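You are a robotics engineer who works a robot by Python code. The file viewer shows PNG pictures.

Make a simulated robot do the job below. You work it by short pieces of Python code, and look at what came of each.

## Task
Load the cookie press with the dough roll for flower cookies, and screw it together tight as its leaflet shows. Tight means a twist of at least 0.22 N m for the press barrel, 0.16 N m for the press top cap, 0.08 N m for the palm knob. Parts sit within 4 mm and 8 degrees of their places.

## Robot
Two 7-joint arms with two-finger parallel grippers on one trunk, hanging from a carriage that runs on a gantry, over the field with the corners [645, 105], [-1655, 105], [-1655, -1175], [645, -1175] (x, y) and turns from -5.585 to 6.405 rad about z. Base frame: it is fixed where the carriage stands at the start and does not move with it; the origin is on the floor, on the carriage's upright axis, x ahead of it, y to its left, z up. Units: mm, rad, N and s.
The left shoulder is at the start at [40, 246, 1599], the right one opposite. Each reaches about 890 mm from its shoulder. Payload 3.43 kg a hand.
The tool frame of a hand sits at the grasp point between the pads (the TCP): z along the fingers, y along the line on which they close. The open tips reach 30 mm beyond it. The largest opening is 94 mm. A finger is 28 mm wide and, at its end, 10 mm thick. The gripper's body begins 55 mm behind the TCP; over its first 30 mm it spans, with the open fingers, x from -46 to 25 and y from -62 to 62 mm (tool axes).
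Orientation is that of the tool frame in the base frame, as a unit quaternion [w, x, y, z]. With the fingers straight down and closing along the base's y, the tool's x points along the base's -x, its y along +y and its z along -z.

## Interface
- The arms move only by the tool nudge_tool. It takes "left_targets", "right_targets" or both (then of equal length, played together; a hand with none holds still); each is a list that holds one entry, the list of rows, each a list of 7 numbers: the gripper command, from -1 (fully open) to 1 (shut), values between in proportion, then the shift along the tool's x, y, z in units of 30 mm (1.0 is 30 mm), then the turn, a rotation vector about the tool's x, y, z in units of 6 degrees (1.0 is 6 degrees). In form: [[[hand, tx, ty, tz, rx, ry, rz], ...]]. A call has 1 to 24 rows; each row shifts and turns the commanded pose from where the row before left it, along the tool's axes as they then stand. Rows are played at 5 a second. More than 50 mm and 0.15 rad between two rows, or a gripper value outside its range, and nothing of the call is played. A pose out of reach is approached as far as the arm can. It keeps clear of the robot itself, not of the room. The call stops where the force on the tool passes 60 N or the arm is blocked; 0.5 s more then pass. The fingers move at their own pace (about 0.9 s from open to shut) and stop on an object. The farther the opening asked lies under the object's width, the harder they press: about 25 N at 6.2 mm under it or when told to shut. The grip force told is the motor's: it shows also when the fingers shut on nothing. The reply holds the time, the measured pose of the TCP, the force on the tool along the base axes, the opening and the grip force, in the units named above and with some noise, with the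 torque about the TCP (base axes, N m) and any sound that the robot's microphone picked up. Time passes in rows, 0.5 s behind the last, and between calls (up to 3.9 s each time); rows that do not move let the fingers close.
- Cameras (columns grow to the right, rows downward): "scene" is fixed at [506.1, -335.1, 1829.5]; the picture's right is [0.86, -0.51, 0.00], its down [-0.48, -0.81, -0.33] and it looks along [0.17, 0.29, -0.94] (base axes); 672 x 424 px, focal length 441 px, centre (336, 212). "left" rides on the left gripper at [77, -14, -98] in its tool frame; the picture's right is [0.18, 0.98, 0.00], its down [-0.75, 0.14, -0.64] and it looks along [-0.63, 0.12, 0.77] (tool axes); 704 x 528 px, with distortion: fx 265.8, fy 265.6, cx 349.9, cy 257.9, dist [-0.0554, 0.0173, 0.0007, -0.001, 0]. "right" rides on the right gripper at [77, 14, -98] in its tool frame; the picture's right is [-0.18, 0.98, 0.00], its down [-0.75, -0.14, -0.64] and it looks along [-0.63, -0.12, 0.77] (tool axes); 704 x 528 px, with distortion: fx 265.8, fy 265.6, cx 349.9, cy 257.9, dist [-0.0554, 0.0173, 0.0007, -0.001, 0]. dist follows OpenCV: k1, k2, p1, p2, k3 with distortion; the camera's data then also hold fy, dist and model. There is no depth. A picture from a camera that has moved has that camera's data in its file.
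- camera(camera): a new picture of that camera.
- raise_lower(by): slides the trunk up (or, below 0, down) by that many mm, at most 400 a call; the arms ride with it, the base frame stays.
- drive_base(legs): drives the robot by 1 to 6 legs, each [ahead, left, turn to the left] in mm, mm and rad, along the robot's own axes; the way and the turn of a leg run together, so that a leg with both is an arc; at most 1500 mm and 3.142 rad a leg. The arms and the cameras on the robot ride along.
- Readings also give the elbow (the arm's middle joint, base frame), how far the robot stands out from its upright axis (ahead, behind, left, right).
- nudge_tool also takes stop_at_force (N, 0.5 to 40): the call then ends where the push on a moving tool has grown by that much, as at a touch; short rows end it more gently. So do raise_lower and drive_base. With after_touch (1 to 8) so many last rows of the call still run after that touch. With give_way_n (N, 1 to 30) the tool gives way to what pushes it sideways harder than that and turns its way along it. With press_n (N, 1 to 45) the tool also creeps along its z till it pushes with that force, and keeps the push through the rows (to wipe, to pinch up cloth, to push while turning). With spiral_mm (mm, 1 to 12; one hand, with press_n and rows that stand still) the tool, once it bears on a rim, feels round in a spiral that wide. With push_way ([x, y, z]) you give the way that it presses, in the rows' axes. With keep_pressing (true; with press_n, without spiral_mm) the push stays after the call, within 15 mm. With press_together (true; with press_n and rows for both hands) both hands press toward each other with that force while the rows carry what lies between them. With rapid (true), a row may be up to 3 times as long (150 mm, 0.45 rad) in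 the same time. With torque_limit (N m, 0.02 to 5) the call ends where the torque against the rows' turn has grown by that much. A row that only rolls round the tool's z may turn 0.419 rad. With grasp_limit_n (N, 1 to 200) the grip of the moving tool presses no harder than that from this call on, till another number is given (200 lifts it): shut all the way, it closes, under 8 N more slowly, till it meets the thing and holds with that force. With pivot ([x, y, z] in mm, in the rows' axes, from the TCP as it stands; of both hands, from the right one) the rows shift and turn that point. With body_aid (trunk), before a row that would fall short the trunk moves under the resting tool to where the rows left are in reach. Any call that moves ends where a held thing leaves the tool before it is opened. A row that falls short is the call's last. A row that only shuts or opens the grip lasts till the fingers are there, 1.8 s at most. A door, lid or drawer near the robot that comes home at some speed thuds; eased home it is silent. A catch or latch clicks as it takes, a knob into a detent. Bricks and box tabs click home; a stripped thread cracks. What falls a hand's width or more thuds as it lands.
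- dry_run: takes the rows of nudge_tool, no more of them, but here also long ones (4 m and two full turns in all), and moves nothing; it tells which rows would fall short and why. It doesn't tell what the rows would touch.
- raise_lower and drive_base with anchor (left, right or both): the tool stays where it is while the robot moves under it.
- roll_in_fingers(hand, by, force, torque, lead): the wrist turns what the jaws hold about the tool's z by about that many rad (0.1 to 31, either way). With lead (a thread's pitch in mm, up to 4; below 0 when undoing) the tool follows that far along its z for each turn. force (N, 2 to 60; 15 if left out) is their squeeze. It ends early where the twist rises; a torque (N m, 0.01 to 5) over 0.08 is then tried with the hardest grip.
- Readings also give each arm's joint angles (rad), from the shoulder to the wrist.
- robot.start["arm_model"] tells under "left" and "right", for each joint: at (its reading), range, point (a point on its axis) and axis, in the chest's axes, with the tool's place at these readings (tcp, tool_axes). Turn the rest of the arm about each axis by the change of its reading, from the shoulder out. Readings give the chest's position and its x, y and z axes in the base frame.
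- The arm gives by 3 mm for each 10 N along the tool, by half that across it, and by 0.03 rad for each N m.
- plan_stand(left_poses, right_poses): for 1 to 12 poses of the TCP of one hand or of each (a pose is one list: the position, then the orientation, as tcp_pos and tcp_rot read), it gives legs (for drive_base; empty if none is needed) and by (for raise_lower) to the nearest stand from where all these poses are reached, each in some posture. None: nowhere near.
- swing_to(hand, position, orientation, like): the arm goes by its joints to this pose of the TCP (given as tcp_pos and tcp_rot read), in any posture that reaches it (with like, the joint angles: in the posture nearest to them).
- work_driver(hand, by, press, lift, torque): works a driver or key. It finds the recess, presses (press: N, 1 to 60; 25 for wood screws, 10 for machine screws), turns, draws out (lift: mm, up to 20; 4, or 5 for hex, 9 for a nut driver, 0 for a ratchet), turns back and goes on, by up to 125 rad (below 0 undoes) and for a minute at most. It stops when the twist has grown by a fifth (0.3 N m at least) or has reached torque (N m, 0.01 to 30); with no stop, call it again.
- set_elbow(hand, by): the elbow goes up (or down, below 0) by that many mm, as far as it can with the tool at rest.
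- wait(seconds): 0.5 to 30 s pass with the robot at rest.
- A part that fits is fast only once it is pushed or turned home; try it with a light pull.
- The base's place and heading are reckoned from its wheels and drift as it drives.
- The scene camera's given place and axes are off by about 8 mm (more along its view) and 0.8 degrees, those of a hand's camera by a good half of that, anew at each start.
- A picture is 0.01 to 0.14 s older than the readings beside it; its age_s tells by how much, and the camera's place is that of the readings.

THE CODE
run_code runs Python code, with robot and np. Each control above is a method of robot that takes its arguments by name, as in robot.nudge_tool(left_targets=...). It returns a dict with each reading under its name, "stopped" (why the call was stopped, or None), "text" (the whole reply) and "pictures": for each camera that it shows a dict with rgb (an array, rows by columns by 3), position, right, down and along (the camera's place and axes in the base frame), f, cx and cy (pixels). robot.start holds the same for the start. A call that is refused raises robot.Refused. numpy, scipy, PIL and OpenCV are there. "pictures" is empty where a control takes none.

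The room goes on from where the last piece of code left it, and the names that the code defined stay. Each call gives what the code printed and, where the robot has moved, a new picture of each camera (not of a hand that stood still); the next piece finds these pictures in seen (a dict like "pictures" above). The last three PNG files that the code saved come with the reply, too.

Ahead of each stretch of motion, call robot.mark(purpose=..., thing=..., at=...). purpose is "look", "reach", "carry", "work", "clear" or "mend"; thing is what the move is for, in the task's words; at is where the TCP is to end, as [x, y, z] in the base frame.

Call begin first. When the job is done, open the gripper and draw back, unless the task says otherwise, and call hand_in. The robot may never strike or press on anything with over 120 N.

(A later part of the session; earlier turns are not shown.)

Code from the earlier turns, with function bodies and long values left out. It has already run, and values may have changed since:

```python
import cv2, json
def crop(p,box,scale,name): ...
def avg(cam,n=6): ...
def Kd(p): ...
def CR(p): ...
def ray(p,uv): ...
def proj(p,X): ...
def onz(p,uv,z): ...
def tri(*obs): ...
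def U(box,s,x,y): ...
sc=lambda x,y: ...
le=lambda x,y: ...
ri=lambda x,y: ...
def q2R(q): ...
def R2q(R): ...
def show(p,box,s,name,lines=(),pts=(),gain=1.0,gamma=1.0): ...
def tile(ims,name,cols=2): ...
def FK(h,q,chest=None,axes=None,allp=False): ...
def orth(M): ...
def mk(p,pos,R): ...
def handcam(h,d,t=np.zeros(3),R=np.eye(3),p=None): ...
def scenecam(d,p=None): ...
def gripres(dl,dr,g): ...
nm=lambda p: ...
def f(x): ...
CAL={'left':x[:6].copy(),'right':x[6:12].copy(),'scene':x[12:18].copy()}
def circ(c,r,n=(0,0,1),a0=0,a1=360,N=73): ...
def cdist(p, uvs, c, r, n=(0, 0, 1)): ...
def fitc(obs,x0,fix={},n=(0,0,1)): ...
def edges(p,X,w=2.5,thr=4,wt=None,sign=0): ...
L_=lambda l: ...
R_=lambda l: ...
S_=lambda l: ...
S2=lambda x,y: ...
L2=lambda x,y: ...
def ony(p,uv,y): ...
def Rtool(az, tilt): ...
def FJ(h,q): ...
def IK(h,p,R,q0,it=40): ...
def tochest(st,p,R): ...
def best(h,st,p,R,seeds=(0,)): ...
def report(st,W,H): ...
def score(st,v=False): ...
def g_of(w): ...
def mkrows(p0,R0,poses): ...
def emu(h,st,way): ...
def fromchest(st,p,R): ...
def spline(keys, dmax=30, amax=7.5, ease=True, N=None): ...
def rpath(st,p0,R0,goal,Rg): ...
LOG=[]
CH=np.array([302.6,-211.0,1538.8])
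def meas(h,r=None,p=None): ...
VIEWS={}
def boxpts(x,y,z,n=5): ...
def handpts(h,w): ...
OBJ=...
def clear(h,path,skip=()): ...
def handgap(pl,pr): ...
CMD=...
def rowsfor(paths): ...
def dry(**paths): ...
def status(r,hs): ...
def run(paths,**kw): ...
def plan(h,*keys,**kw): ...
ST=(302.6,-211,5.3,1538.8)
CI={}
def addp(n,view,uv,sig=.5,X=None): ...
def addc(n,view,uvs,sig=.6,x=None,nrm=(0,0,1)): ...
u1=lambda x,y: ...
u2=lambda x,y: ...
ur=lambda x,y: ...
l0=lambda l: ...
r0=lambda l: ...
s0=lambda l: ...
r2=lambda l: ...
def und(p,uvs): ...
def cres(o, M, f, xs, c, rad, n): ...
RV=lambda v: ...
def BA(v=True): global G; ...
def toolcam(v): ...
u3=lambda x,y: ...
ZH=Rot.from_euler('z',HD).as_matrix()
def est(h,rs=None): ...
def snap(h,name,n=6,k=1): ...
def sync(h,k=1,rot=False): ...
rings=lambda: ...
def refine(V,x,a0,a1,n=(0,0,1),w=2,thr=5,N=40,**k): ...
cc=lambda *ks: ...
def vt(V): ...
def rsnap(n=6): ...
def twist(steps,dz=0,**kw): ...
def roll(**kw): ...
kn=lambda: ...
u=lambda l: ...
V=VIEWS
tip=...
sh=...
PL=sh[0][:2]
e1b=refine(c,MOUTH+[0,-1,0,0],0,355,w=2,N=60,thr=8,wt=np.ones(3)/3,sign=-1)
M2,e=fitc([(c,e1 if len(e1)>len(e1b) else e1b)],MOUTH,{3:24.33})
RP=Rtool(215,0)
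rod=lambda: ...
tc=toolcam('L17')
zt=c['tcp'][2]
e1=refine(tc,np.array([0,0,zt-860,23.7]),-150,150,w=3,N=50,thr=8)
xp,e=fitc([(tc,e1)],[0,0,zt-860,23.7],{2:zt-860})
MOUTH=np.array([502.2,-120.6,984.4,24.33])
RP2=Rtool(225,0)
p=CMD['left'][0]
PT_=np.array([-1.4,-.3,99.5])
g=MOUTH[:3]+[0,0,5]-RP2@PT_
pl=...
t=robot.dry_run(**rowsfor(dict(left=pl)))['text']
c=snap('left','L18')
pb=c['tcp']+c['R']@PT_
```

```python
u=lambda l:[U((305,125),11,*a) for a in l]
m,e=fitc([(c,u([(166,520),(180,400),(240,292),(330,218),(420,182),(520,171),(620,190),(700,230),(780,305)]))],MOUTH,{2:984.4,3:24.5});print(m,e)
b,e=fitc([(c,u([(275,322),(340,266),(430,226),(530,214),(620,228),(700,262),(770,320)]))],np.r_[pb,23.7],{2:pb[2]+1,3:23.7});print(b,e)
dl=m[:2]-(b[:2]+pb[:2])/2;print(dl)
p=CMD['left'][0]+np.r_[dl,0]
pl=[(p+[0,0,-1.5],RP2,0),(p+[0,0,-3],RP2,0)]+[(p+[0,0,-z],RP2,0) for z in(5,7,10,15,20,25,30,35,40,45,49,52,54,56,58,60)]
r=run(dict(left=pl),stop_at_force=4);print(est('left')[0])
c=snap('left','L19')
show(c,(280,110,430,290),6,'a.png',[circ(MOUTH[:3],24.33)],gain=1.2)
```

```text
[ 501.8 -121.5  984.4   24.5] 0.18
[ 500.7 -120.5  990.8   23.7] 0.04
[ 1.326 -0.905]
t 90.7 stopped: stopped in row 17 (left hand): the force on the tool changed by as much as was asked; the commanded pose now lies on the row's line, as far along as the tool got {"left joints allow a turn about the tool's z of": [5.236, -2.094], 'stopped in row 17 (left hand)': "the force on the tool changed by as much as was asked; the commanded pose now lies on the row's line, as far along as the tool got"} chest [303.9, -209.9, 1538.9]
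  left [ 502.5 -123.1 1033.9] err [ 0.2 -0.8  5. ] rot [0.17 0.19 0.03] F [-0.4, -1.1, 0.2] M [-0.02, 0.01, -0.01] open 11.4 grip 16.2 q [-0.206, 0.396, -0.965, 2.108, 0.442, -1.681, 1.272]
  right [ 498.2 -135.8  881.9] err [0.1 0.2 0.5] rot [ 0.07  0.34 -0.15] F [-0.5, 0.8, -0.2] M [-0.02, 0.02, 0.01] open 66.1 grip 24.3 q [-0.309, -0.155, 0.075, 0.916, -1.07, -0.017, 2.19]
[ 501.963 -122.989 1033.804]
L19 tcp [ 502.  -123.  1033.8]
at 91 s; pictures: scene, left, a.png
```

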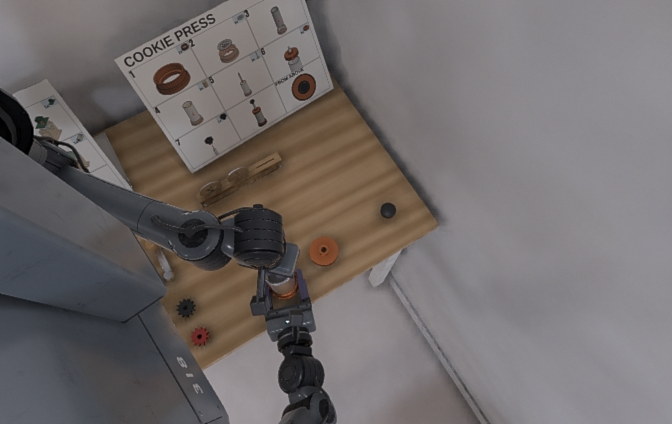

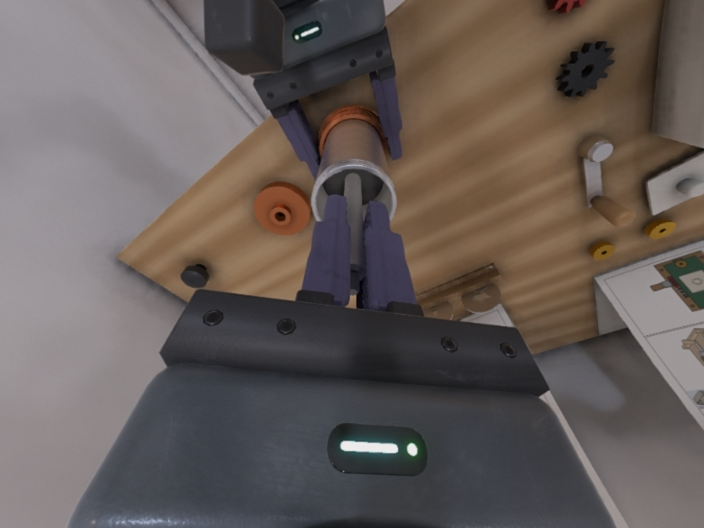

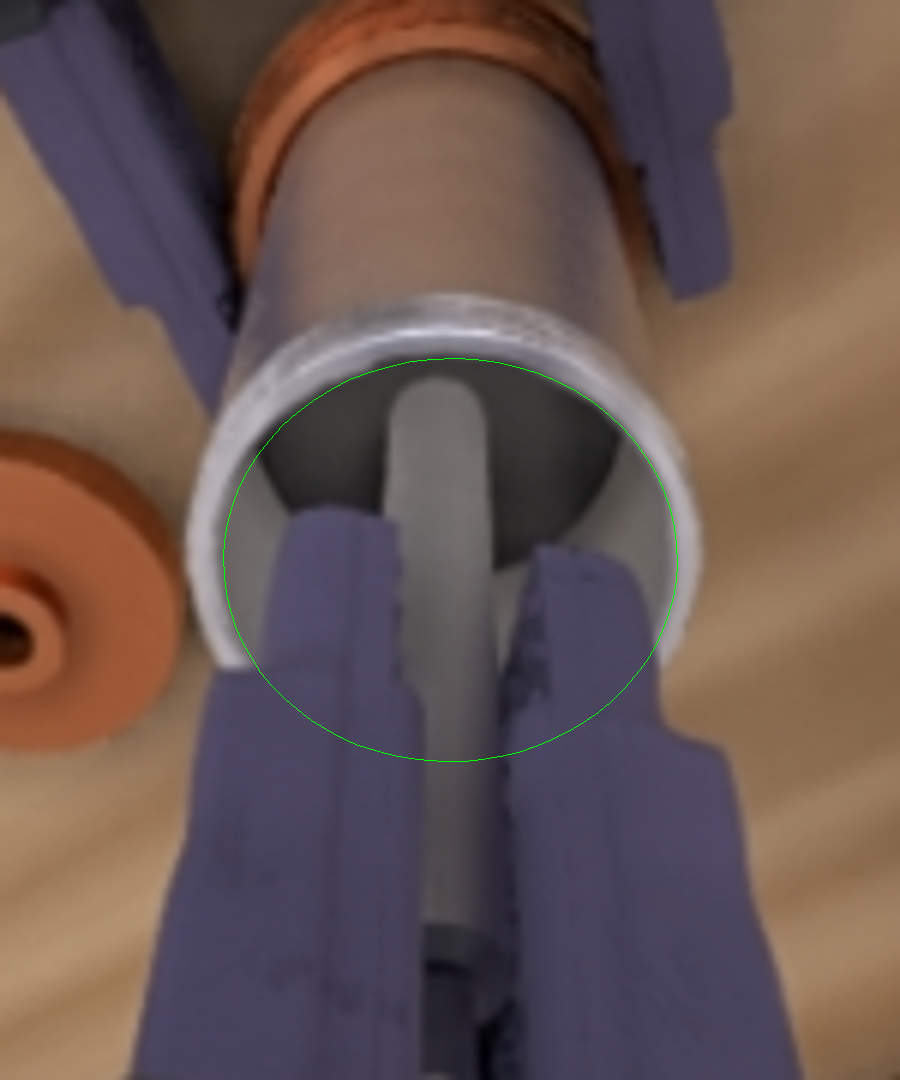

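```python
p=sync('left');robot.mark(purpose="clear",thing="plunger",at=[float(p[0])+40,float(p[1])+40,1042])
r=run(dict(left=[(p,RP2,50)]))
c=snap('left','L20',k=2)
show(c,(290,130,420,310),7,'a.png',[circ(MOUTH[:3],24.33),circ((502.5,-121.8,1046),5.9),circ((502.5,-121.8,1057),3)],gain=1.2)
OBJ.pop('plb');OBJ['rod']=(502.5,-121.8,6,935,1057);CAP=np.array([614.6,-105.7]);RCp=Rtool(245,0)
pl=plan('left',(p+[34,32,6],RP2,70),((606,-88,1005),Rtool(238,0),80),((*CAP,950),RCp,80),((*CAP,910),RCp,80),dmax=26)
print(len(pl),clear('left',pl),handgap(pl+[(np.r_[CAP,882],RCp,80)],[CMD['right']]))
t=robot.dry_run(**rowsfor(dict(left=pl+[(np.r_[CAP,882],RCp,80)])))['text'];print(t)
```

```text
t 91.7 stopped: None {'left_mean force': [-0.29, 0.16, 0.05], 'right_mean force': [0.11, -0.07, 0.46], "left joints allow a turn about the tool's z of": [5.236, -2.094]} chest [303.9, -209.9, 1538.9]
  left [ 500.8 -121.7 1034.3] err [-1.2  1.3  0.5] rot [0.17 0.19 0.03] F [-0.3, 0.1, -0.8] M [0.02, -0.03, 0.01] open 50.0 grip 0.1 q [-0.208, 0.394, -0.96, 2.108, 0.442, -1.681, 1.265]
  right [ 498.2 -135.8  881.9] err [0.1 0.2 0.5] rot [ 0.07  0.34 -0.15] F [0.7, 0.2, 0.5] M [0.0, -0.06, 0.06] open 66.1 grip 24.2 q [-0.309, -0.155, 0.075, 0.915, -1.07, -0.016, 2.19]
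L20 tcp [ 501.7 -122.5 1033.9]
11 {'table': 30.0, 'ring': 29.8, 'barrel': 22.4, 'rod': 19.9, 'cap': 12.6} 24.4
every row is in reach
at 92 s; pictures: scene, left, a.png
```

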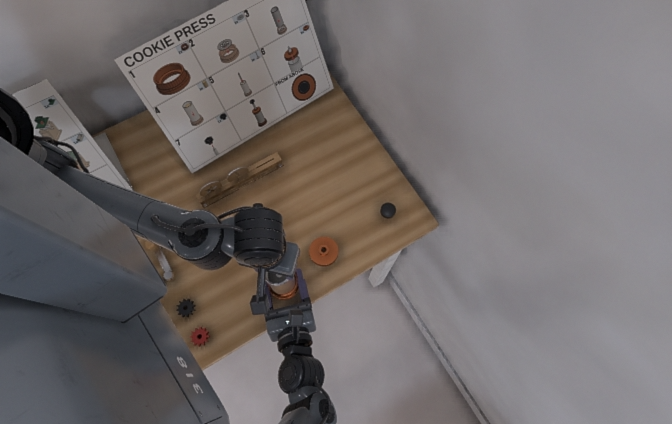

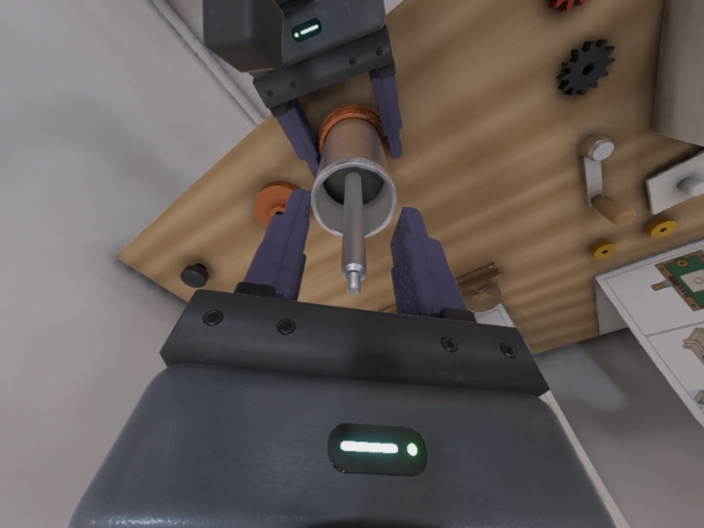

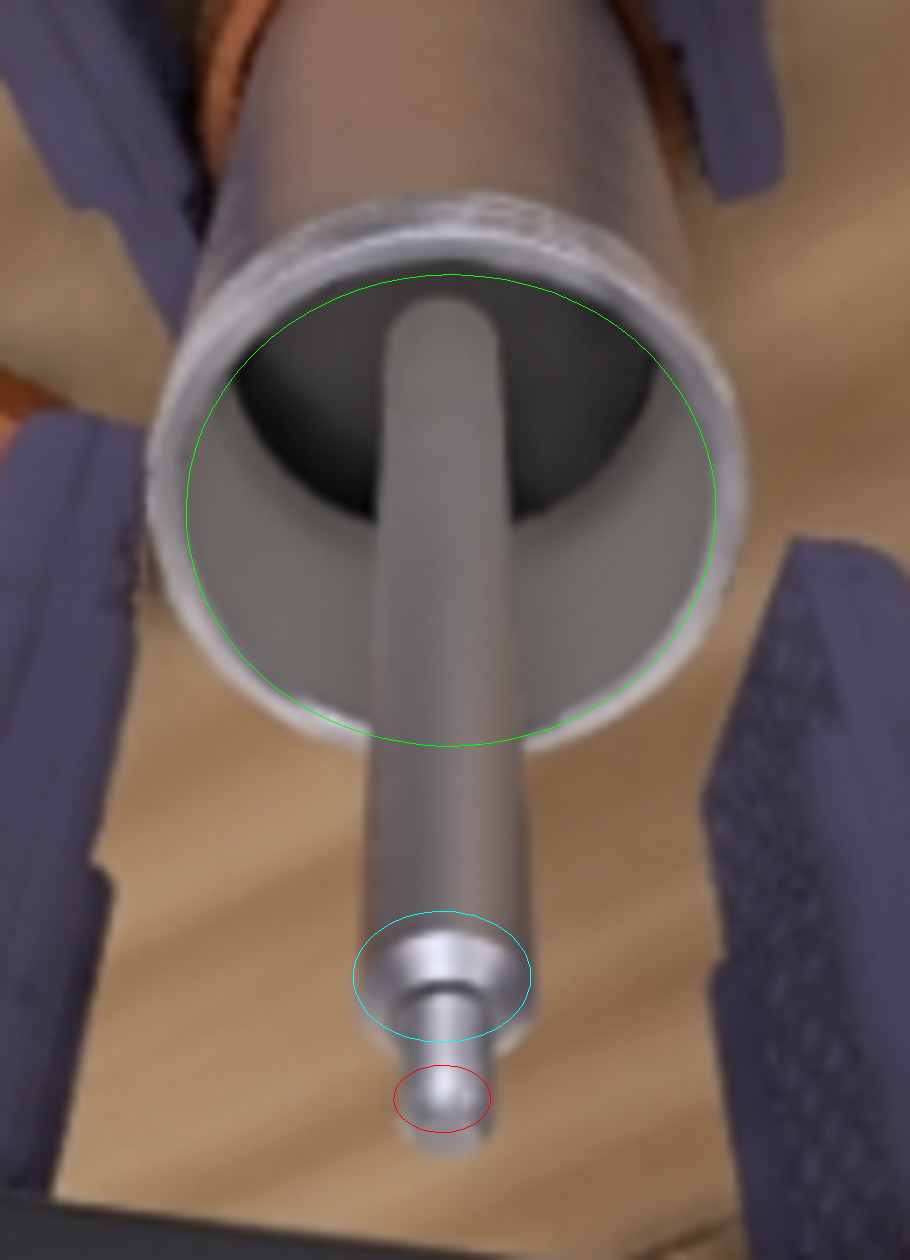

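```python
robot.mark(purpose="reach",thing="press top cap",at=[float(CAP[0]),float(CAP[1]),882])
r=run(dict(left=pl))
c=snap('left','L21')
e2=refine(c,CI['capT'][0],-40,170,w=4,wt=np.array([1,-1.,0]),thr=3);xc,e=fitc([(c,e2)],CI['capT'][0],{2:864.6});print('cap',xc,e)
e3=refine(c,np.r_[xc[:2],873.8,6.3],0,350,w=2.5,N=30);xh,e=fitc([(c,e3)],np.r_[xc[:2],873.8,6.3],{2:873.8});print('hole',xh,e)
show(c,(260,120,450,280),6,'a.png',[circ(xc[:3],xc[3]),circ(xh[:3],xh[3]),circ((*xc[:2],850),xc[3])],[e2,e3],gain=1.2)
pp,_=avg('scene');SC=scenecam(CAL['scene'],pp);show(SC,(245,240,315,310),12,'b.png',[circ(MOUTH[:3],24.33),circ((502.5,-121.8,1046),5.9),circ((502.5,-121.8,1058),3)])
```

```text
t 94.3 stopped: None {"left joints allow a turn about the tool's z of": [6.283, -0.873]} chest [303.9, -209.9, 1538.9]
  left [ 614.5 -104.9  909.6] err [-0.1  0.8 -0.4] rot [-0.1  -0.06  0.09] F [0.0, 0.1, -0.1] M [0.01, -0.02, 0.01] open 80.0 grip 0.1 q [-0.162, -0.019, -0.534, 1.51, 0.476, -1.356, 1.103]
  right [ 498.2 -135.8  881.9] err [0.1 0.2 0.5] rot [ 0.07  0.34 -0.15] F [-0.4, 0.6, -0.2] M [0.11, 0.05, 0.03] open 66.1 grip 24.1 q [-0.309, -0.155, 0.075, 0.915, -1.07, -0.016, 2.19]
L21 tcp [ 614.  -105.6  909.7]
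cap [ 615.5 -105.7  864.6   32.7] 0.08
hole [ 615.4 -105.8  873.8    6.5] 0.29
at 94 s; pictures: scene, left, a.png, b.png
```

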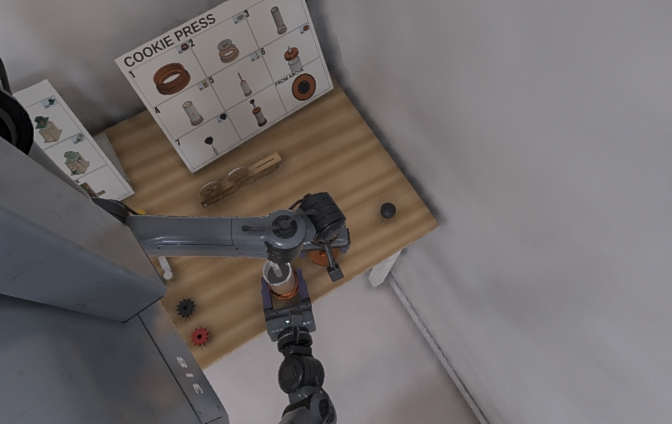

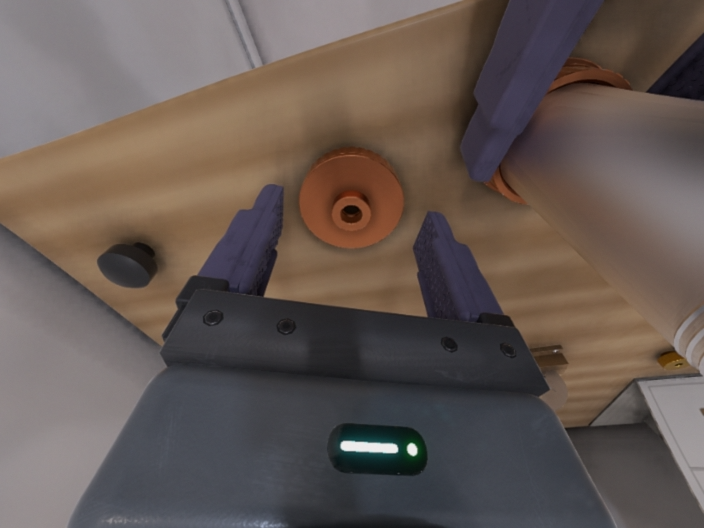

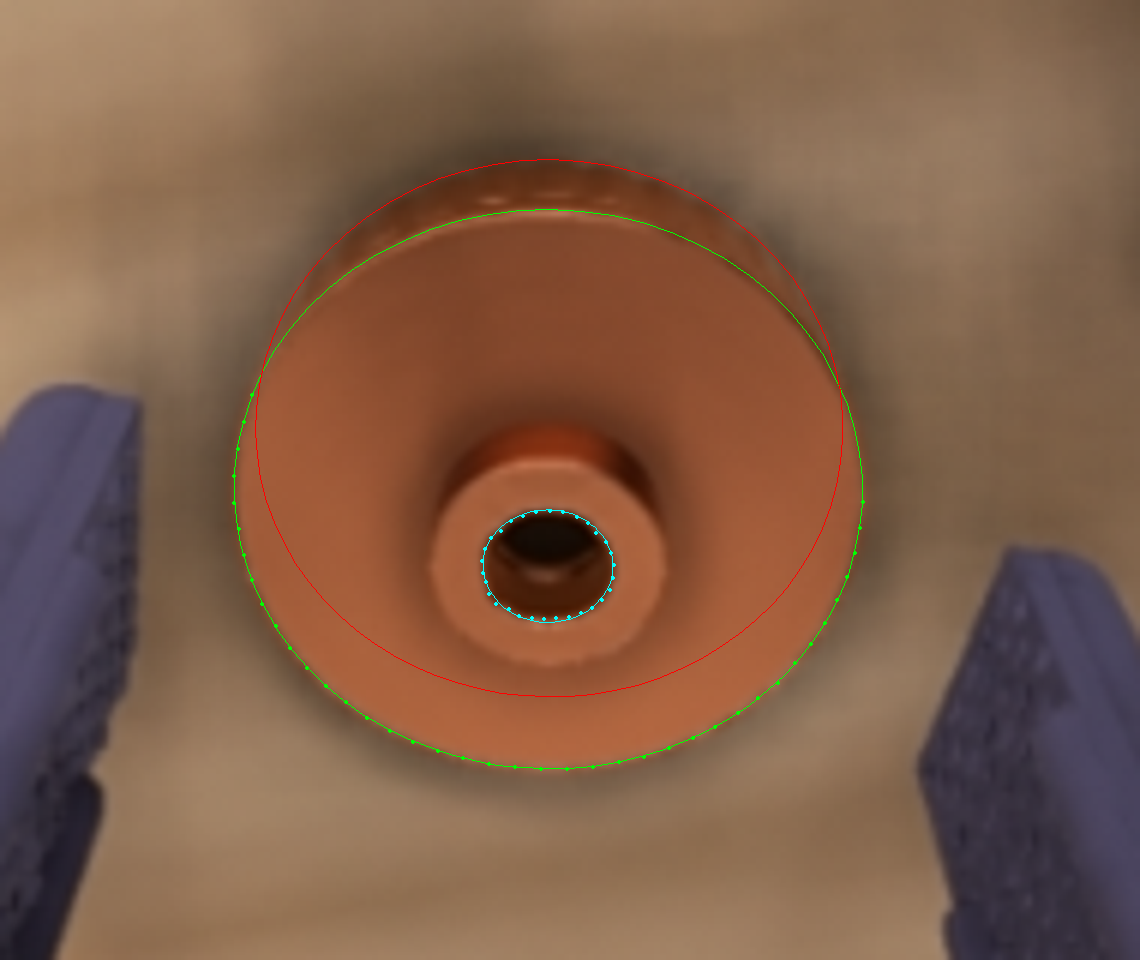

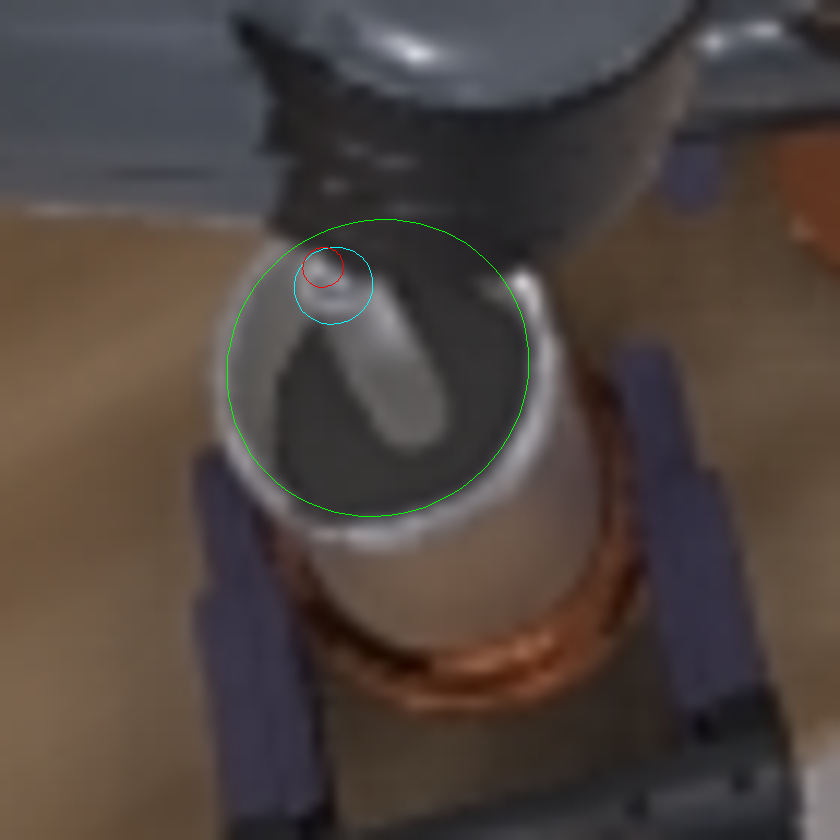

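```python
def armgap(q,tip=np.array([502.5,-121.8,1058])):
    _,_,P=FK('left',q,CH,ZH.T,True);_,_,J,_=FJ('left',np.array(q));a=ZH@J[3:,4];d=tip-P[4]
    return P[3].round(),P[4].round(),a.round(2),'along',round(d@a),'radial',round(np.linalg.norm(d-a*(d@a)))
q=LOG[-1]['left_joint angles'];print(armgap(q))
def IKn(h,p,R,q):
    q=np.array(q,float);p,R=tochest(ST,p,R)
    for k in range(30):
        tp,TR,J,_=FJ(h,q);q+=np.linalg.pinv(J)@np.r_[(p-tp)/300,cv2.Rodrigues(R@TR.T)[0].ravel()]*.5
    return q
print(armgap(IKn('left',(615.5,-105.7,882),RCp,q)))
_,_,P=FK('left',q,CH,ZH.T,True);a=armgap(q)[2]
show(SC,(220,180,370,310),7,'a.png',[circ(P[4]+a*s,36,a) for s in(40,0,-50)],gamma=.7)
```

```text
(array([ 294.,   13., 1200.]), array([ 537., -109., 1116.]), array([0.21, 0.01, 0.98]), 'along', -65, 'radial', 25)
(array([ 300.,    1., 1201.]), array([ 541., -108., 1095.]), array([0.3 , 0.01, 0.96]), 'along', -47, 'radial', 29)
at 94 s; pictures: a.png
```

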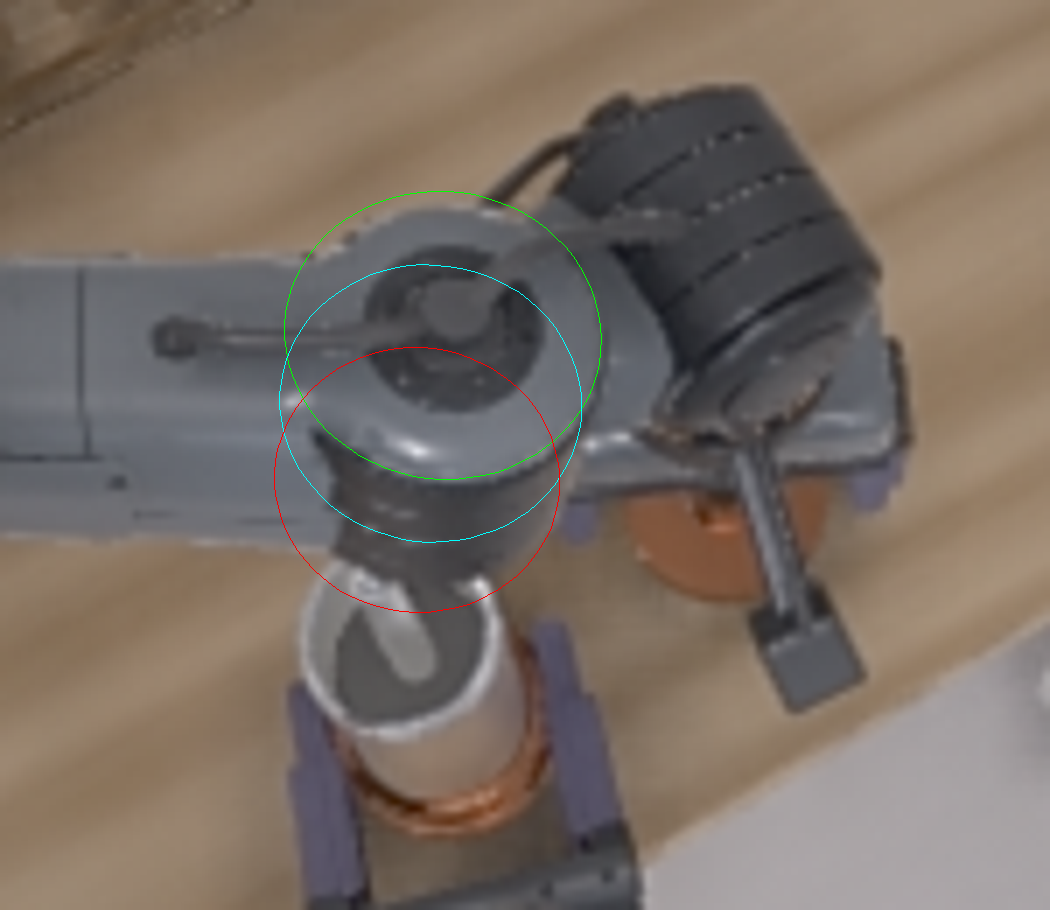

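```python
q0=np.array(LOG[-1]['left_joint angles']);p0,R0=est('left')
for sgn in(1,-1):
    q=q0.copy();last=None
    for k in range(8):
        J=FJ('left',q)[2];n=np.linalg.svd(J)[2][-1]
        n*=np.sign(n[4])*sgn if last is None else np.sign(n@last);last=n
        q=IKn('left',p0,R0,q+.2*n);print(sgn,q.round(2),armgap(q),armgap(IKn('left',(615.5,-105.7,882),RCp,q))[3:])
for az in(245,215,185,155): print(az,armgap(IKn('left',(615.5,-105.7,882),Rtool(az,0),q0)))
```

```text
1 [-0.17 -0.06 -0.52  1.49  0.6  -1.34  0.96] (array([ 294.,    0., 1202.]), array([ 539., -119., 1118.]), array([0.23, 0.04, 0.97]), 'along', -66, 'radial', 22) ('along', -49, 'radial', 26)
1 [-0.17 -0.1  -0.49  1.48  0.72 -1.31  0.81] (array([ 296.,  -15., 1204.]), array([ 542., -129., 1120.]), array([0.24, 0.08, 0.97]), 'along', -68, 'radial', 27) ('along', -52, 'radial', 30)
1 [-0.17 -0.16 -0.46  1.46  0.83 -1.28  0.66] (array([ 298.,  -31., 1206.]), array([ 547., -139., 1122.]), array([0.26, 0.13, 0.96]), 'along', -71, 'radial', 38) ('along', -54, 'radial', 39)
1 [-0.17 -0.22 -0.4   1.44  0.93 -1.23  0.52] (array([ 300.,  -51., 1211.]), array([ 554., -148., 1126.]), array([0.27, 0.19, 0.94]), 'along', -72, 'radial', 51) ('along', -56, 'radial', 49)
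1 [-0.17 -0.29 -0.33  1.42  1.   -1.18  0.37] (array([ 304.,  -72., 1217.]), array([ 562., -155., 1130.]), array([0.28, 0.27, 0.92]), 'along', -74, 'radial', 66) ('along', -57, 'radial', 60)
1 [-0.17 -0.37 -0.25  1.41  1.05 -1.11  0.24] (array([ 308.,  -94., 1225.]), array([ 570., -160., 1135.]), array([0.28, 0.35, 0.89]), 'along', -74, 'radial', 80) ('along', -57, 'radial', 72)
1 [-0.17 -0.46 -0.15  1.41  1.08 -1.03  0.12] (array([ 315., -117., 1236.]), array([ 579., -162., 1140.]), array([0.27, 0.44, 0.86]), 'along', -73, 'radial', 94) ('along', -57, 'radial', 83)
1 [-0.15 -0.54 -0.04  1.4   1.08 -0.95  0.  ] (array([ 323., -139., 1248.]), array([ 587., -163., 1145.]), array([0.25, 0.53, 0.81]), 'along', -70, 'radial', 108) ('along', -55, 'radial', 94)
-1 [-0.16  0.01 -0.54  1.52  0.34 -1.37  1.24] (array([ 294.,   24., 1200.]), array([ 538.,  -97., 1115.]), array([ 0.2 , -0.02,  0.98]), 'along', -63, 'radial', 35) ('along', -45, 'radial', 37)
-1 [-0.15  0.04 -0.54  1.53  0.2  -1.37  1.39] (array([ 296.,   34., 1199.]), array([ 540.,  -86., 1115.]), array([ 0.19, -0.05,  0.98]), 'along', -61, 'radial', 46) ('along', -42, 'radial', 48)
-1 [-0.14  0.07 -0.54  1.53  0.06 -1.38  1.53] (array([ 299.,   43., 1199.]), array([ 543.,  -76., 1115.]), array([ 0.18, -0.07,  0.98]), 'along', -59, 'radial', 58) ('along', -40, 'radial', 59)
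-1 [-0.13  0.09 -0.54  1.53 -0.08 -1.38  1.67] (array([ 303.,   51., 1199.]), array([ 548.,  -67., 1115.]), array([ 0.17, -0.1 ,  0.98]), 'along', -58, 'radial', 70) ('along', -37, 'radial', 71)
-1 [-0.11  0.11 -0.54  1.53 -0.22 -1.37  1.81] (array([ 308.,   59., 1199.]), array([ 554.,  -58., 1115.]), array([ 0.15, -0.12,  0.98]), 'along', -56, 'radial', 83) ('along', -35, 'radial', 83)
-1 [-0.08  0.13 -0.55  1.52 -0.35 -1.37  1.95] (array([ 315.,   67., 1200.]), array([ 561.,  -50., 1115.]), array([ 0.14, -0.15,  0.98]), 'along', -54, 'radial', 95) ('along', -32, 'radial', 95)
-1 [-0.06  0.15 -0.56  1.51 -0.49 -1.35  2.09] (array([ 324.,   74., 1201.]), array([ 570.,  -43., 1116.]), array([ 0.12, -0.17,  0.98]), 'along', -52, 'radial', 107) ('along', -29, 'radial', 107)
-1 [-0.02  0.17 -0.58  1.49 -0.62 -1.34  2.23] (array([ 335.,   82., 1202.]), array([ 579.,  -38., 1118.]), array([ 0.11, -0.21,  0.97]), 'along', -49, 'radial', 119) ('along', -25, 'radial', 118)
245 (array([ 300.,    1., 1201.]), array([ 541., -108., 1095.]), array([0.3 , 0.01, 0.96]), 'along', -47, 'radial', 29)
215 (array([ 304.,   25., 1199.]), array([ 542.,  -88., 1093.]), array([ 0.27, -0.06,  0.96]), 'along', -42, 'radial', 47)
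185 (array([ 312.,   47., 1199.]), array([ 550.,  -69., 1093.]), array([ 0.23, -0.13,  0.96]), 'along', -38, 'radial', 69)
155 (array([ 326.,   65., 1200.]), array([ 562.,  -53., 1094.]), array([ 0.2 , -0.2 ,  0.96]), 'along', -33, 'radial', 92)
at 94 s; pictures: none, as the robot has not moved
```

```python
g=np.array([615.5,-105.7,904.]);ql=IKn('left',g,RCp,[-0.11,0.11,-0.54,1.53,-0.22,-1.37,1.81])
print(np.array([FK('left',q0+(ql-q0)*s,CH,ZH.T)[0] for s in np.linspace(0,1,5)]).round(1))
r=robot.swing_to(hand='left',position=g.tolist(),orientation=[float(v) for v in R2q(RCp)],like=ql.tolist());LOG.append(r);CMD['left']=(g,RCp,80);status(r,['left','right'])
print(armgap(r['left_joint angles']))
c=snap('left','L22')
e2=refine(c,xc,-40,170,w=4,wt=np.array([1,-1.,0]),thr=3);xc,e=fitc([(c,e2)],xc,{2:864.6});print('cap',xc,e)
```

```text
[[ 613.5 -106.2  909.8]
 [ 619.2 -108.   908.4]
 [ 621.2 -108.9  907. ]
 [ 619.9 -108.3  905.5]
 [ 615.5 -105.6  904. ]]
t 95.7 stopped: None {} chest [303.9, -209.9, 1538.7]
  left [ 614.9 -107.   904.6] err [-0.6 -1.3  0.6] rot [ 0.44 -0.26  0.09] F [0.4, 0.4, -0.6] M [0.0, -0.02, -0.03] open 80.0 grip 0.0 q [-0.093, 0.115, -0.559, 1.503, -0.206, -1.358, 1.813]
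  right [ 498.2 -135.8  881.9] err [0.1 0.2 0.5] rot [ 0.07  0.34 -0.15] F [0.1, 0.5, 0.0] M [-0.05, -0.03, -0.05] open 66.1 grip 23.8 q [-0.309, -0.155, 0.075, 0.916, -1.07, -0.017, 2.192]
(array([ 313.,   60., 1199.]), array([ 555.,  -60., 1110.]), array([ 0.16, -0.14,  0.98]), 'along', -51, 'radial', 82)
L22 tcp [ 615.1 -107.1  904.3]
cap [ 614.5 -106.4  864.6   32.9] 0.08
at 96 s; pictures: scene, left
```

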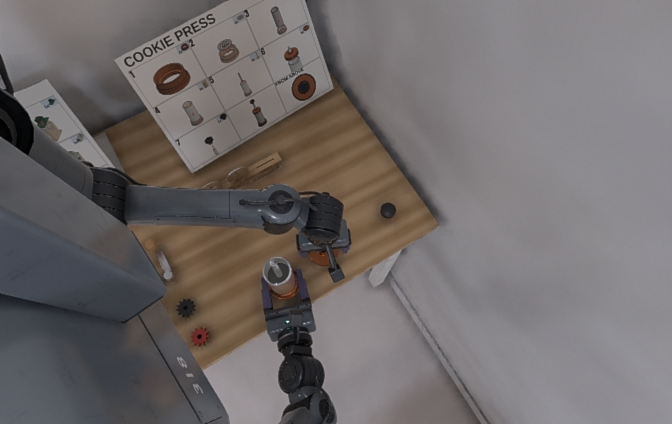

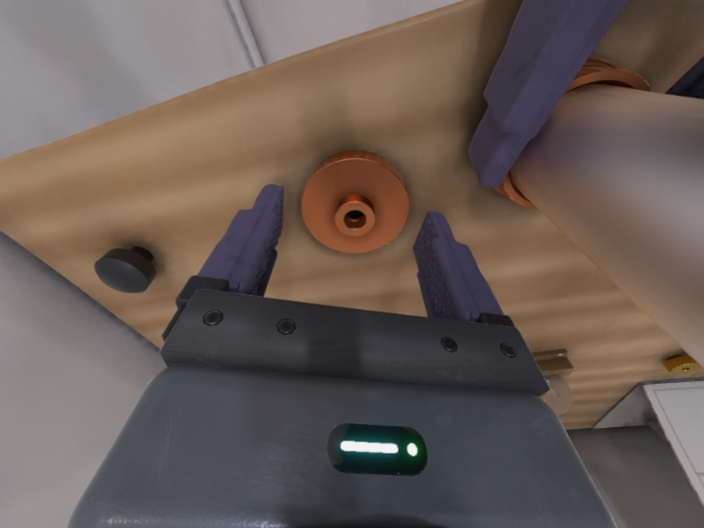

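```python
pp,_=avg('scene');SC=scenecam(CAL['scene'],pp)
g=CMD['left'][0]+[-.6,.5,-21.8];CMD['left']=(CMD['left'][0],RV(np.radians([.25,-.15,0]))@RCp,80)
pl=plan('left',(g,RCp,76),dmax=10);pl+=[(g,RCp,76),(g,RCp,0)]
r=run(dict(left=pl),grasp_limit_n=200);print(armgap(r['left_joint angles']))
c=snap('left','L23');tc=toolcam('L23');zt=c['tcp'][2]
e2=refine(tc,np.array([0,0,zt-864.6,32.8]),125,235,w=4,wt=np.array([1,-1.,0]),thr=3);xct,e=fitc([(tc,e2)],[0,0,zt-864.6,32.8],{2:zt-864.6,3:32.8});print('cap',xct,e)
e3=refine(tc,np.r_[xct[:2],zt-873.8,6.5],0,350,w=2.5,N=30);xht,e=fitc([(tc,e3)],np.r_[xct[:2],zt-873.8,6.5],{2:zt-873.8});print('hole',xht,e)
show(tc,(260,140,450,300),5,'a.png',[circ(xct[:3],xct[3]),circ(xht[:3],xht[3])],[e2,e3],gain=1.2)
show(SC,(250,245,305,300),16,'b.png',[circ(MOUTH[:3],24.33),circ((502.5,-121.8,1046),5.9),circ((502.5,-121.8,1058),3)])
V=VIEWS['L20'];u=lambda l:[U((290,130),7,*a) for a in l]
print('mouth',fitc([(V,u([(181,500),(225,380),(330,285),(445,259),(570,290),(660,365),(712,500),(660,630),(540,722),(350,715),(230,625)]))],MOUTH,{2:984.4}))
for z in(1045,1047): print('shoulder',fitc([(V,u([(357,992),(385,946),(447,927),(510,947),(537,992),(510,1042),(385,1042)]))],[502.5,-121.8,z,6],{2:z}))
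for z in(1057,1059,1061): print('tip',onz(V,U((290,130),7,445,1126),z))
```

```text
t 97.8 stopped: None {'left_mean force': [-0.15, 0.06, 0.35], 'right_mean force': [0.1, -0.11, 0.37], "left joints allow a turn about the tool's z of": [6.283, -1.92]} chest [303.9, -209.9, 1538.6]
  left [ 613.4 -106.5  882.2] err [-1.5 -1.3  0. ] rot [-0.22  0.13  0.25] F [0.1, 0.9, 0.5] M [-0.04, -0.01, 0.0] open 65.3 grip 24.9 q [-0.077, 0.105, -0.56, 1.422, -0.195, -1.297, 1.799]
  right [ 498.2 -135.8  881.9] err [0.1 0.2 0.5] rot [ 0.07  0.34 -0.15] F [-0.1, -0.2, 0.5] M [-0.09, -0.03, -0.03] open 66.1 grip 23.7 q [-0.309, -0.155, 0.075, 0.916, -1.07, -0.017, 2.192]
(array([ 318.,   57., 1199.]), array([ 556.,  -59., 1094.]), array([ 0.22, -0.16,  0.96]), 'along', -36, 'radial', 82)
L23 tcp [ 614.  -106.5  882.3]
cap [-0.  -0.2 17.7 32.8] 0.08
hole [ 0.  -0.2  8.5  6.5] 0.25
mouth (array([ 501.7, -122. ,  984.4,   24. ]), 0.43)
shoulder (array([ 503.6, -119.5, 1045. ,    6.1]), 0.07)
shoulder (array([ 502.6, -121.1, 1047. ,    6. ]), 0.07)
tip [ 503.715 -119.725 1057.   ]
tip [ 502.502 -121.519 1059.   ]
tip [ 501.288 -123.312 1061.   ]
at 98 s; pictures: scene, left, a.png, b.png
```

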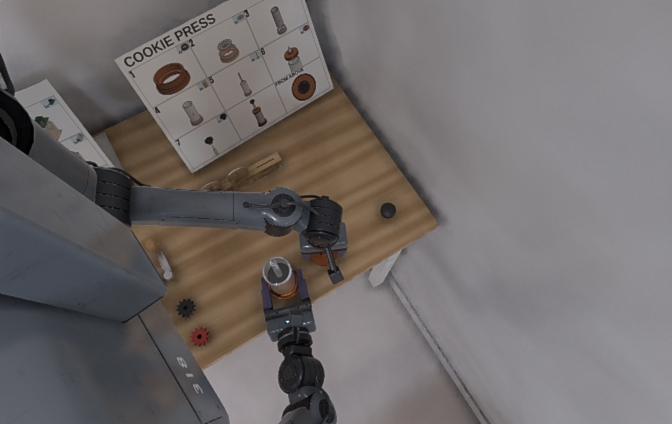

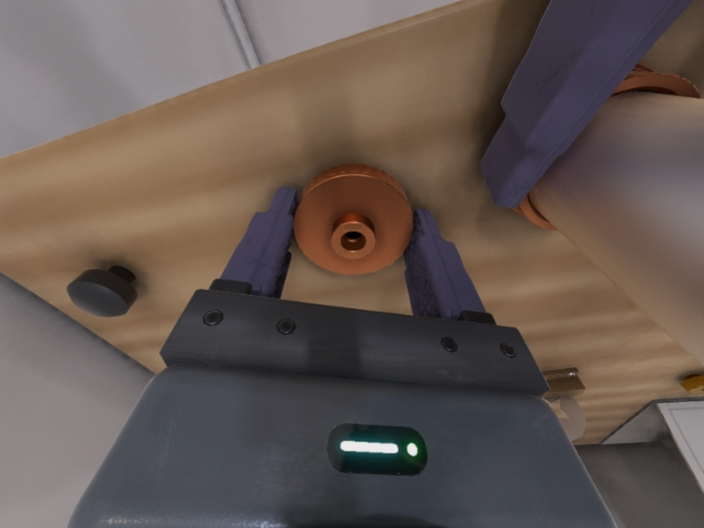

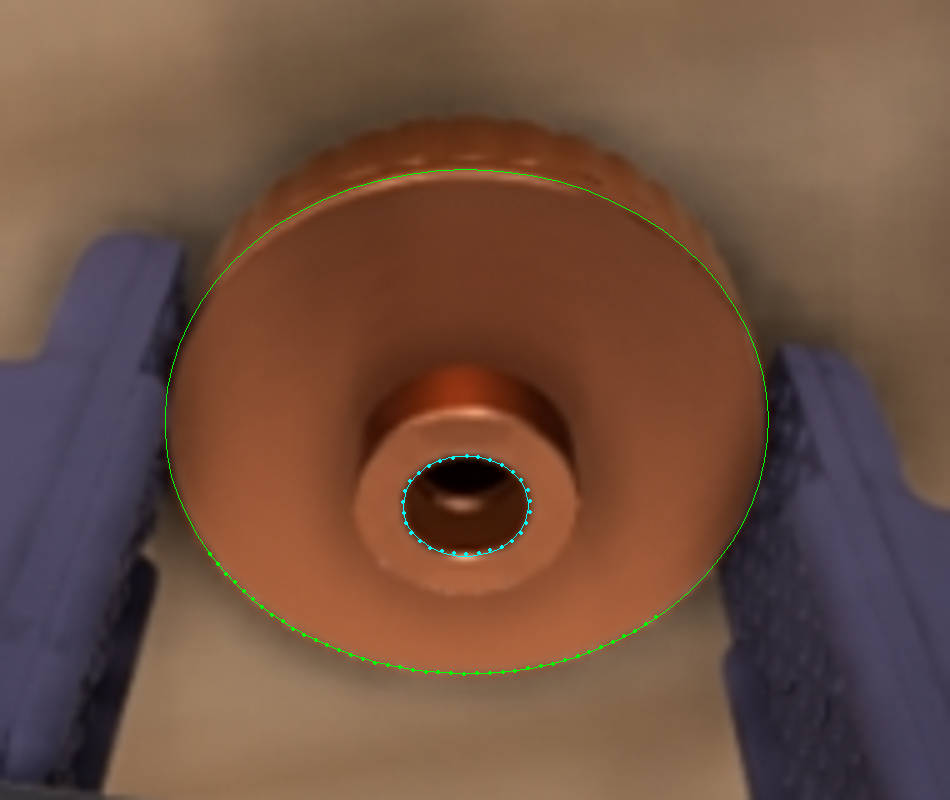

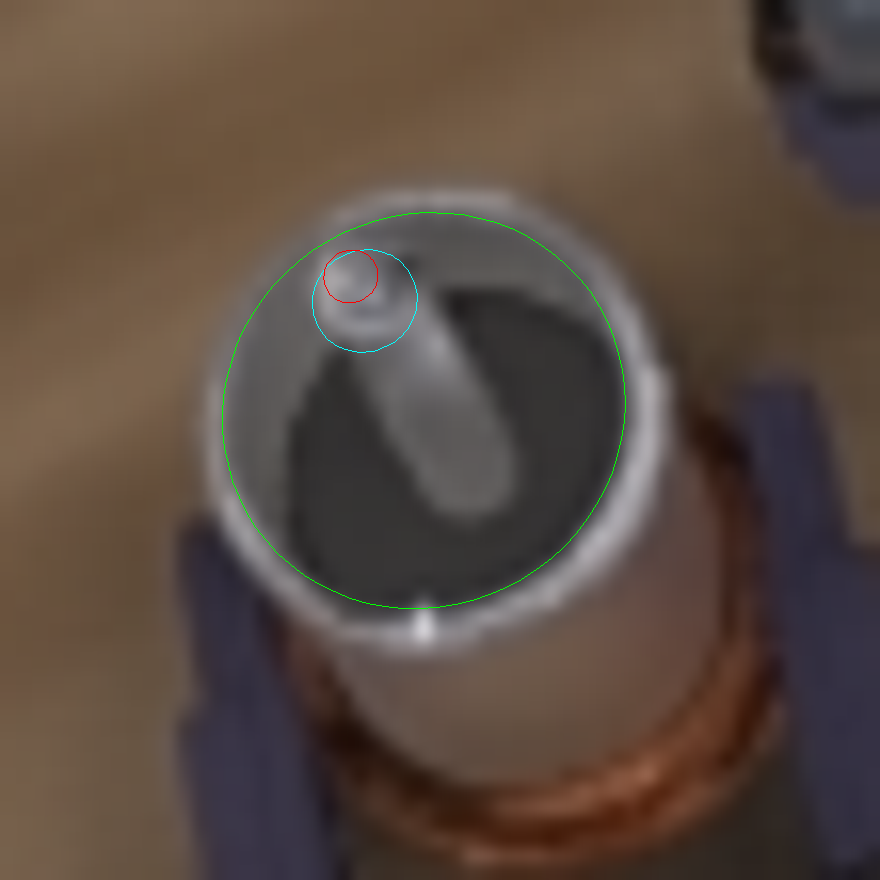

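```python
ROD=np.array([502.4,-121.3]);RC2=Rtool(275,0);p=CMD['left'][0];OBJ['rod']=(*ROD,6,935,1059)
off=np.array([.6,.5])
pl=plan('left',(p+[-2,0,70],Rtool(250,0),0),((590,-109,1070),Rtool(264,0),0),((540,-116,1103),Rtool(273,0),0),((*(ROD+off+[4,0]),1100),RC2,0),((*(ROD+off),1086),RC2,0),dmax=24)
print([(round(np.hypot(*(a[0][:2]-ROD))),round(a[0][2]-32.3-1059)) for a in pl],clear('left',pl,('cap',)))
t=robot.dry_run(**rowsfor(dict(left=pl)))['text'];print(t);assert t.startswith('every')
robot.mark(purpose="carry",thing="press top cap",at=[float(ROD[0]),float(ROD[1]),1010])
r=run(dict(left=pl))
c=snap('left','L24')
show(c,(260,90,450,300),5,'a.png',[circ((*ROD,1059),3),circ((*ROD,1047),6),circ((*ROD,984.4),24.3),circ((*ROD,984.4),27.4)],gain=1.2)
```

```text
[(114, -196), (113, -172), (112, -148), (111, -124), (108, -100), (105, -77), (100, -53), (92, -30), (80, -10), (61, 4), (39, 12), (15, 11), (2, 3), (1, -5)] {'table': 15.4, 'barrel': 29.4, 'rod': 0.0}
every row is in reach
t 100.9 stopped: None {"left joints allow a turn about the tool's z of": [2.094, -0.698]} chest [302.6, -210.8, 1539.2]
  left [ 503.3 -120.7 1083.7] err [ 0.3  0.1 -2.3] rot [-0.01  0.32 -0.22] F [0.9, 1.3, -1.0] M [0.02, 0.02, 0.01] open 65.3 grip 25.1 q [-0.349, 0.269, -0.698, 2.248, -0.099, -1.817, 2.4]
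  right [ 498.2 -135.8  881.9] err [0.1 0.2 0.5] rot [ 0.07  0.34 -0.15] F [-0.5, 0.1, 0.6] M [-0.03, -0.01, 0.08] open 66.1 grip 24.1 q [-0.307, -0.155, 0.075, 0.913, -1.07, -0.016, 2.19]
L24 tcp [ 503.3 -120.8 1084.1]
at 101 s; pictures: scene, left, a.png
```

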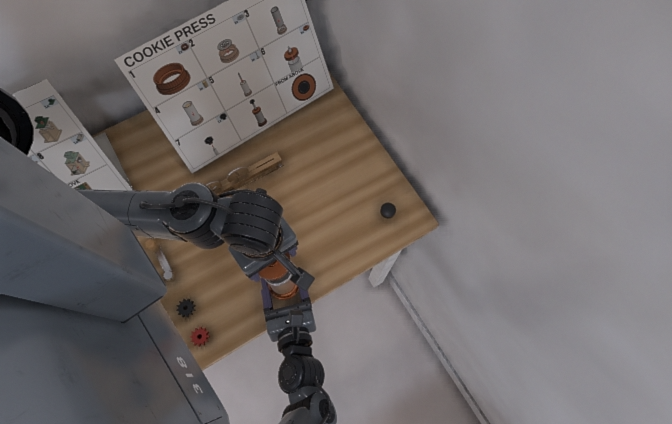

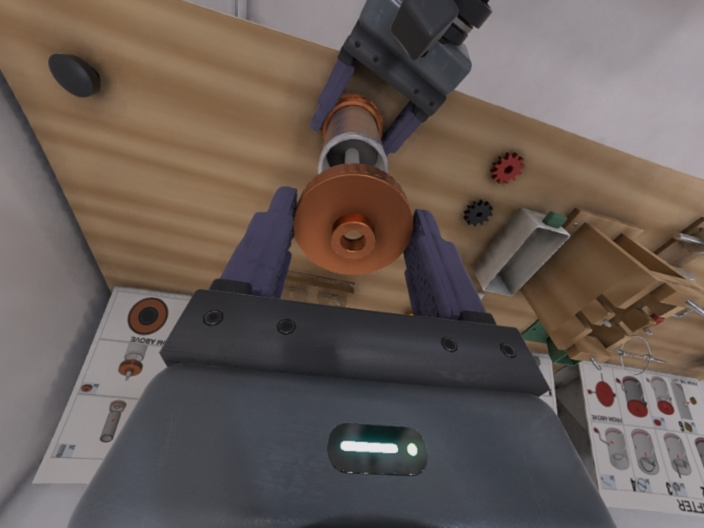

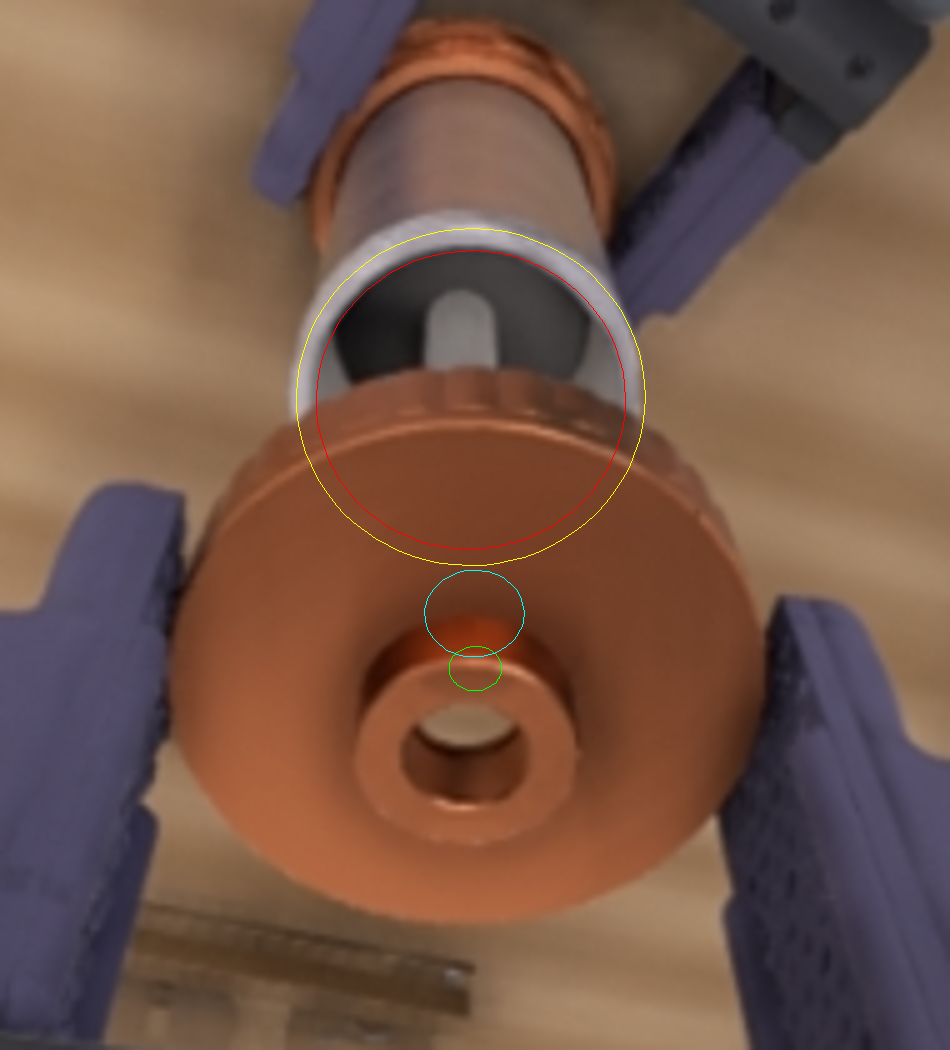

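```python
p=CMD['left'][0]+[-.2,-.6,0]
pl=[(p+[0,0,-z],RC2,0) for z in(2,5,9,13,16,19,23,28,33,38,43,48,53,58,62,66,69,72,74,76,78,80)]
r=run(dict(left=pl),stop_at_force=4);print(sync('left'))
c=snap('left','L25')
show(c,(260,110,450,350),5,'a.png',[circ((*ROD,1059),3),circ((*ROD,1047),6)],gain=1.2)
```

```text
t 105.5 stopped: stopped in row 20 (left hand): the force on the tool changed by as much as was asked; the commanded pose now lies on the row's line, as far along as the tool got {"left joints allow a turn about the tool's z of": [6.109, -1.396], 'stopped in row 20 (left hand)': "the force on the tool changed by as much as was asked; the commanded pose now lies on the row's line, as far along as the tool got"} chest [302.6, -210.8, 1539.2]
  left [ 502.1 -120.7 1012.1] err [-0.7  0.7  6.1] rot [-0.18  0.32 -0.22] F [0.2, -0.3, 0.6] M [-0.06, -0.02, 0.02] open 65.3 grip 25.2 q [-0.339, 0.302, -0.719, 2.058, -0.084, -1.611, 2.416]
  right [ 498.1 -135.8  881.9] err [-0.   0.2  0.5] rot [ 0.07  0.34 -0.15] F [0.0, 0.0, 0.1] M [-0.03, 0.0, 0.05] open 66.1 grip 24.2 q [-0.307, -0.155, 0.075, 0.913, -1.07, -0.014, 2.189]
[ 502.113 -121.137 1012.229]
L25 tcp [ 502.1 -121.1 1012.2]
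at 106 s; pictures: scene, left, a.png
```

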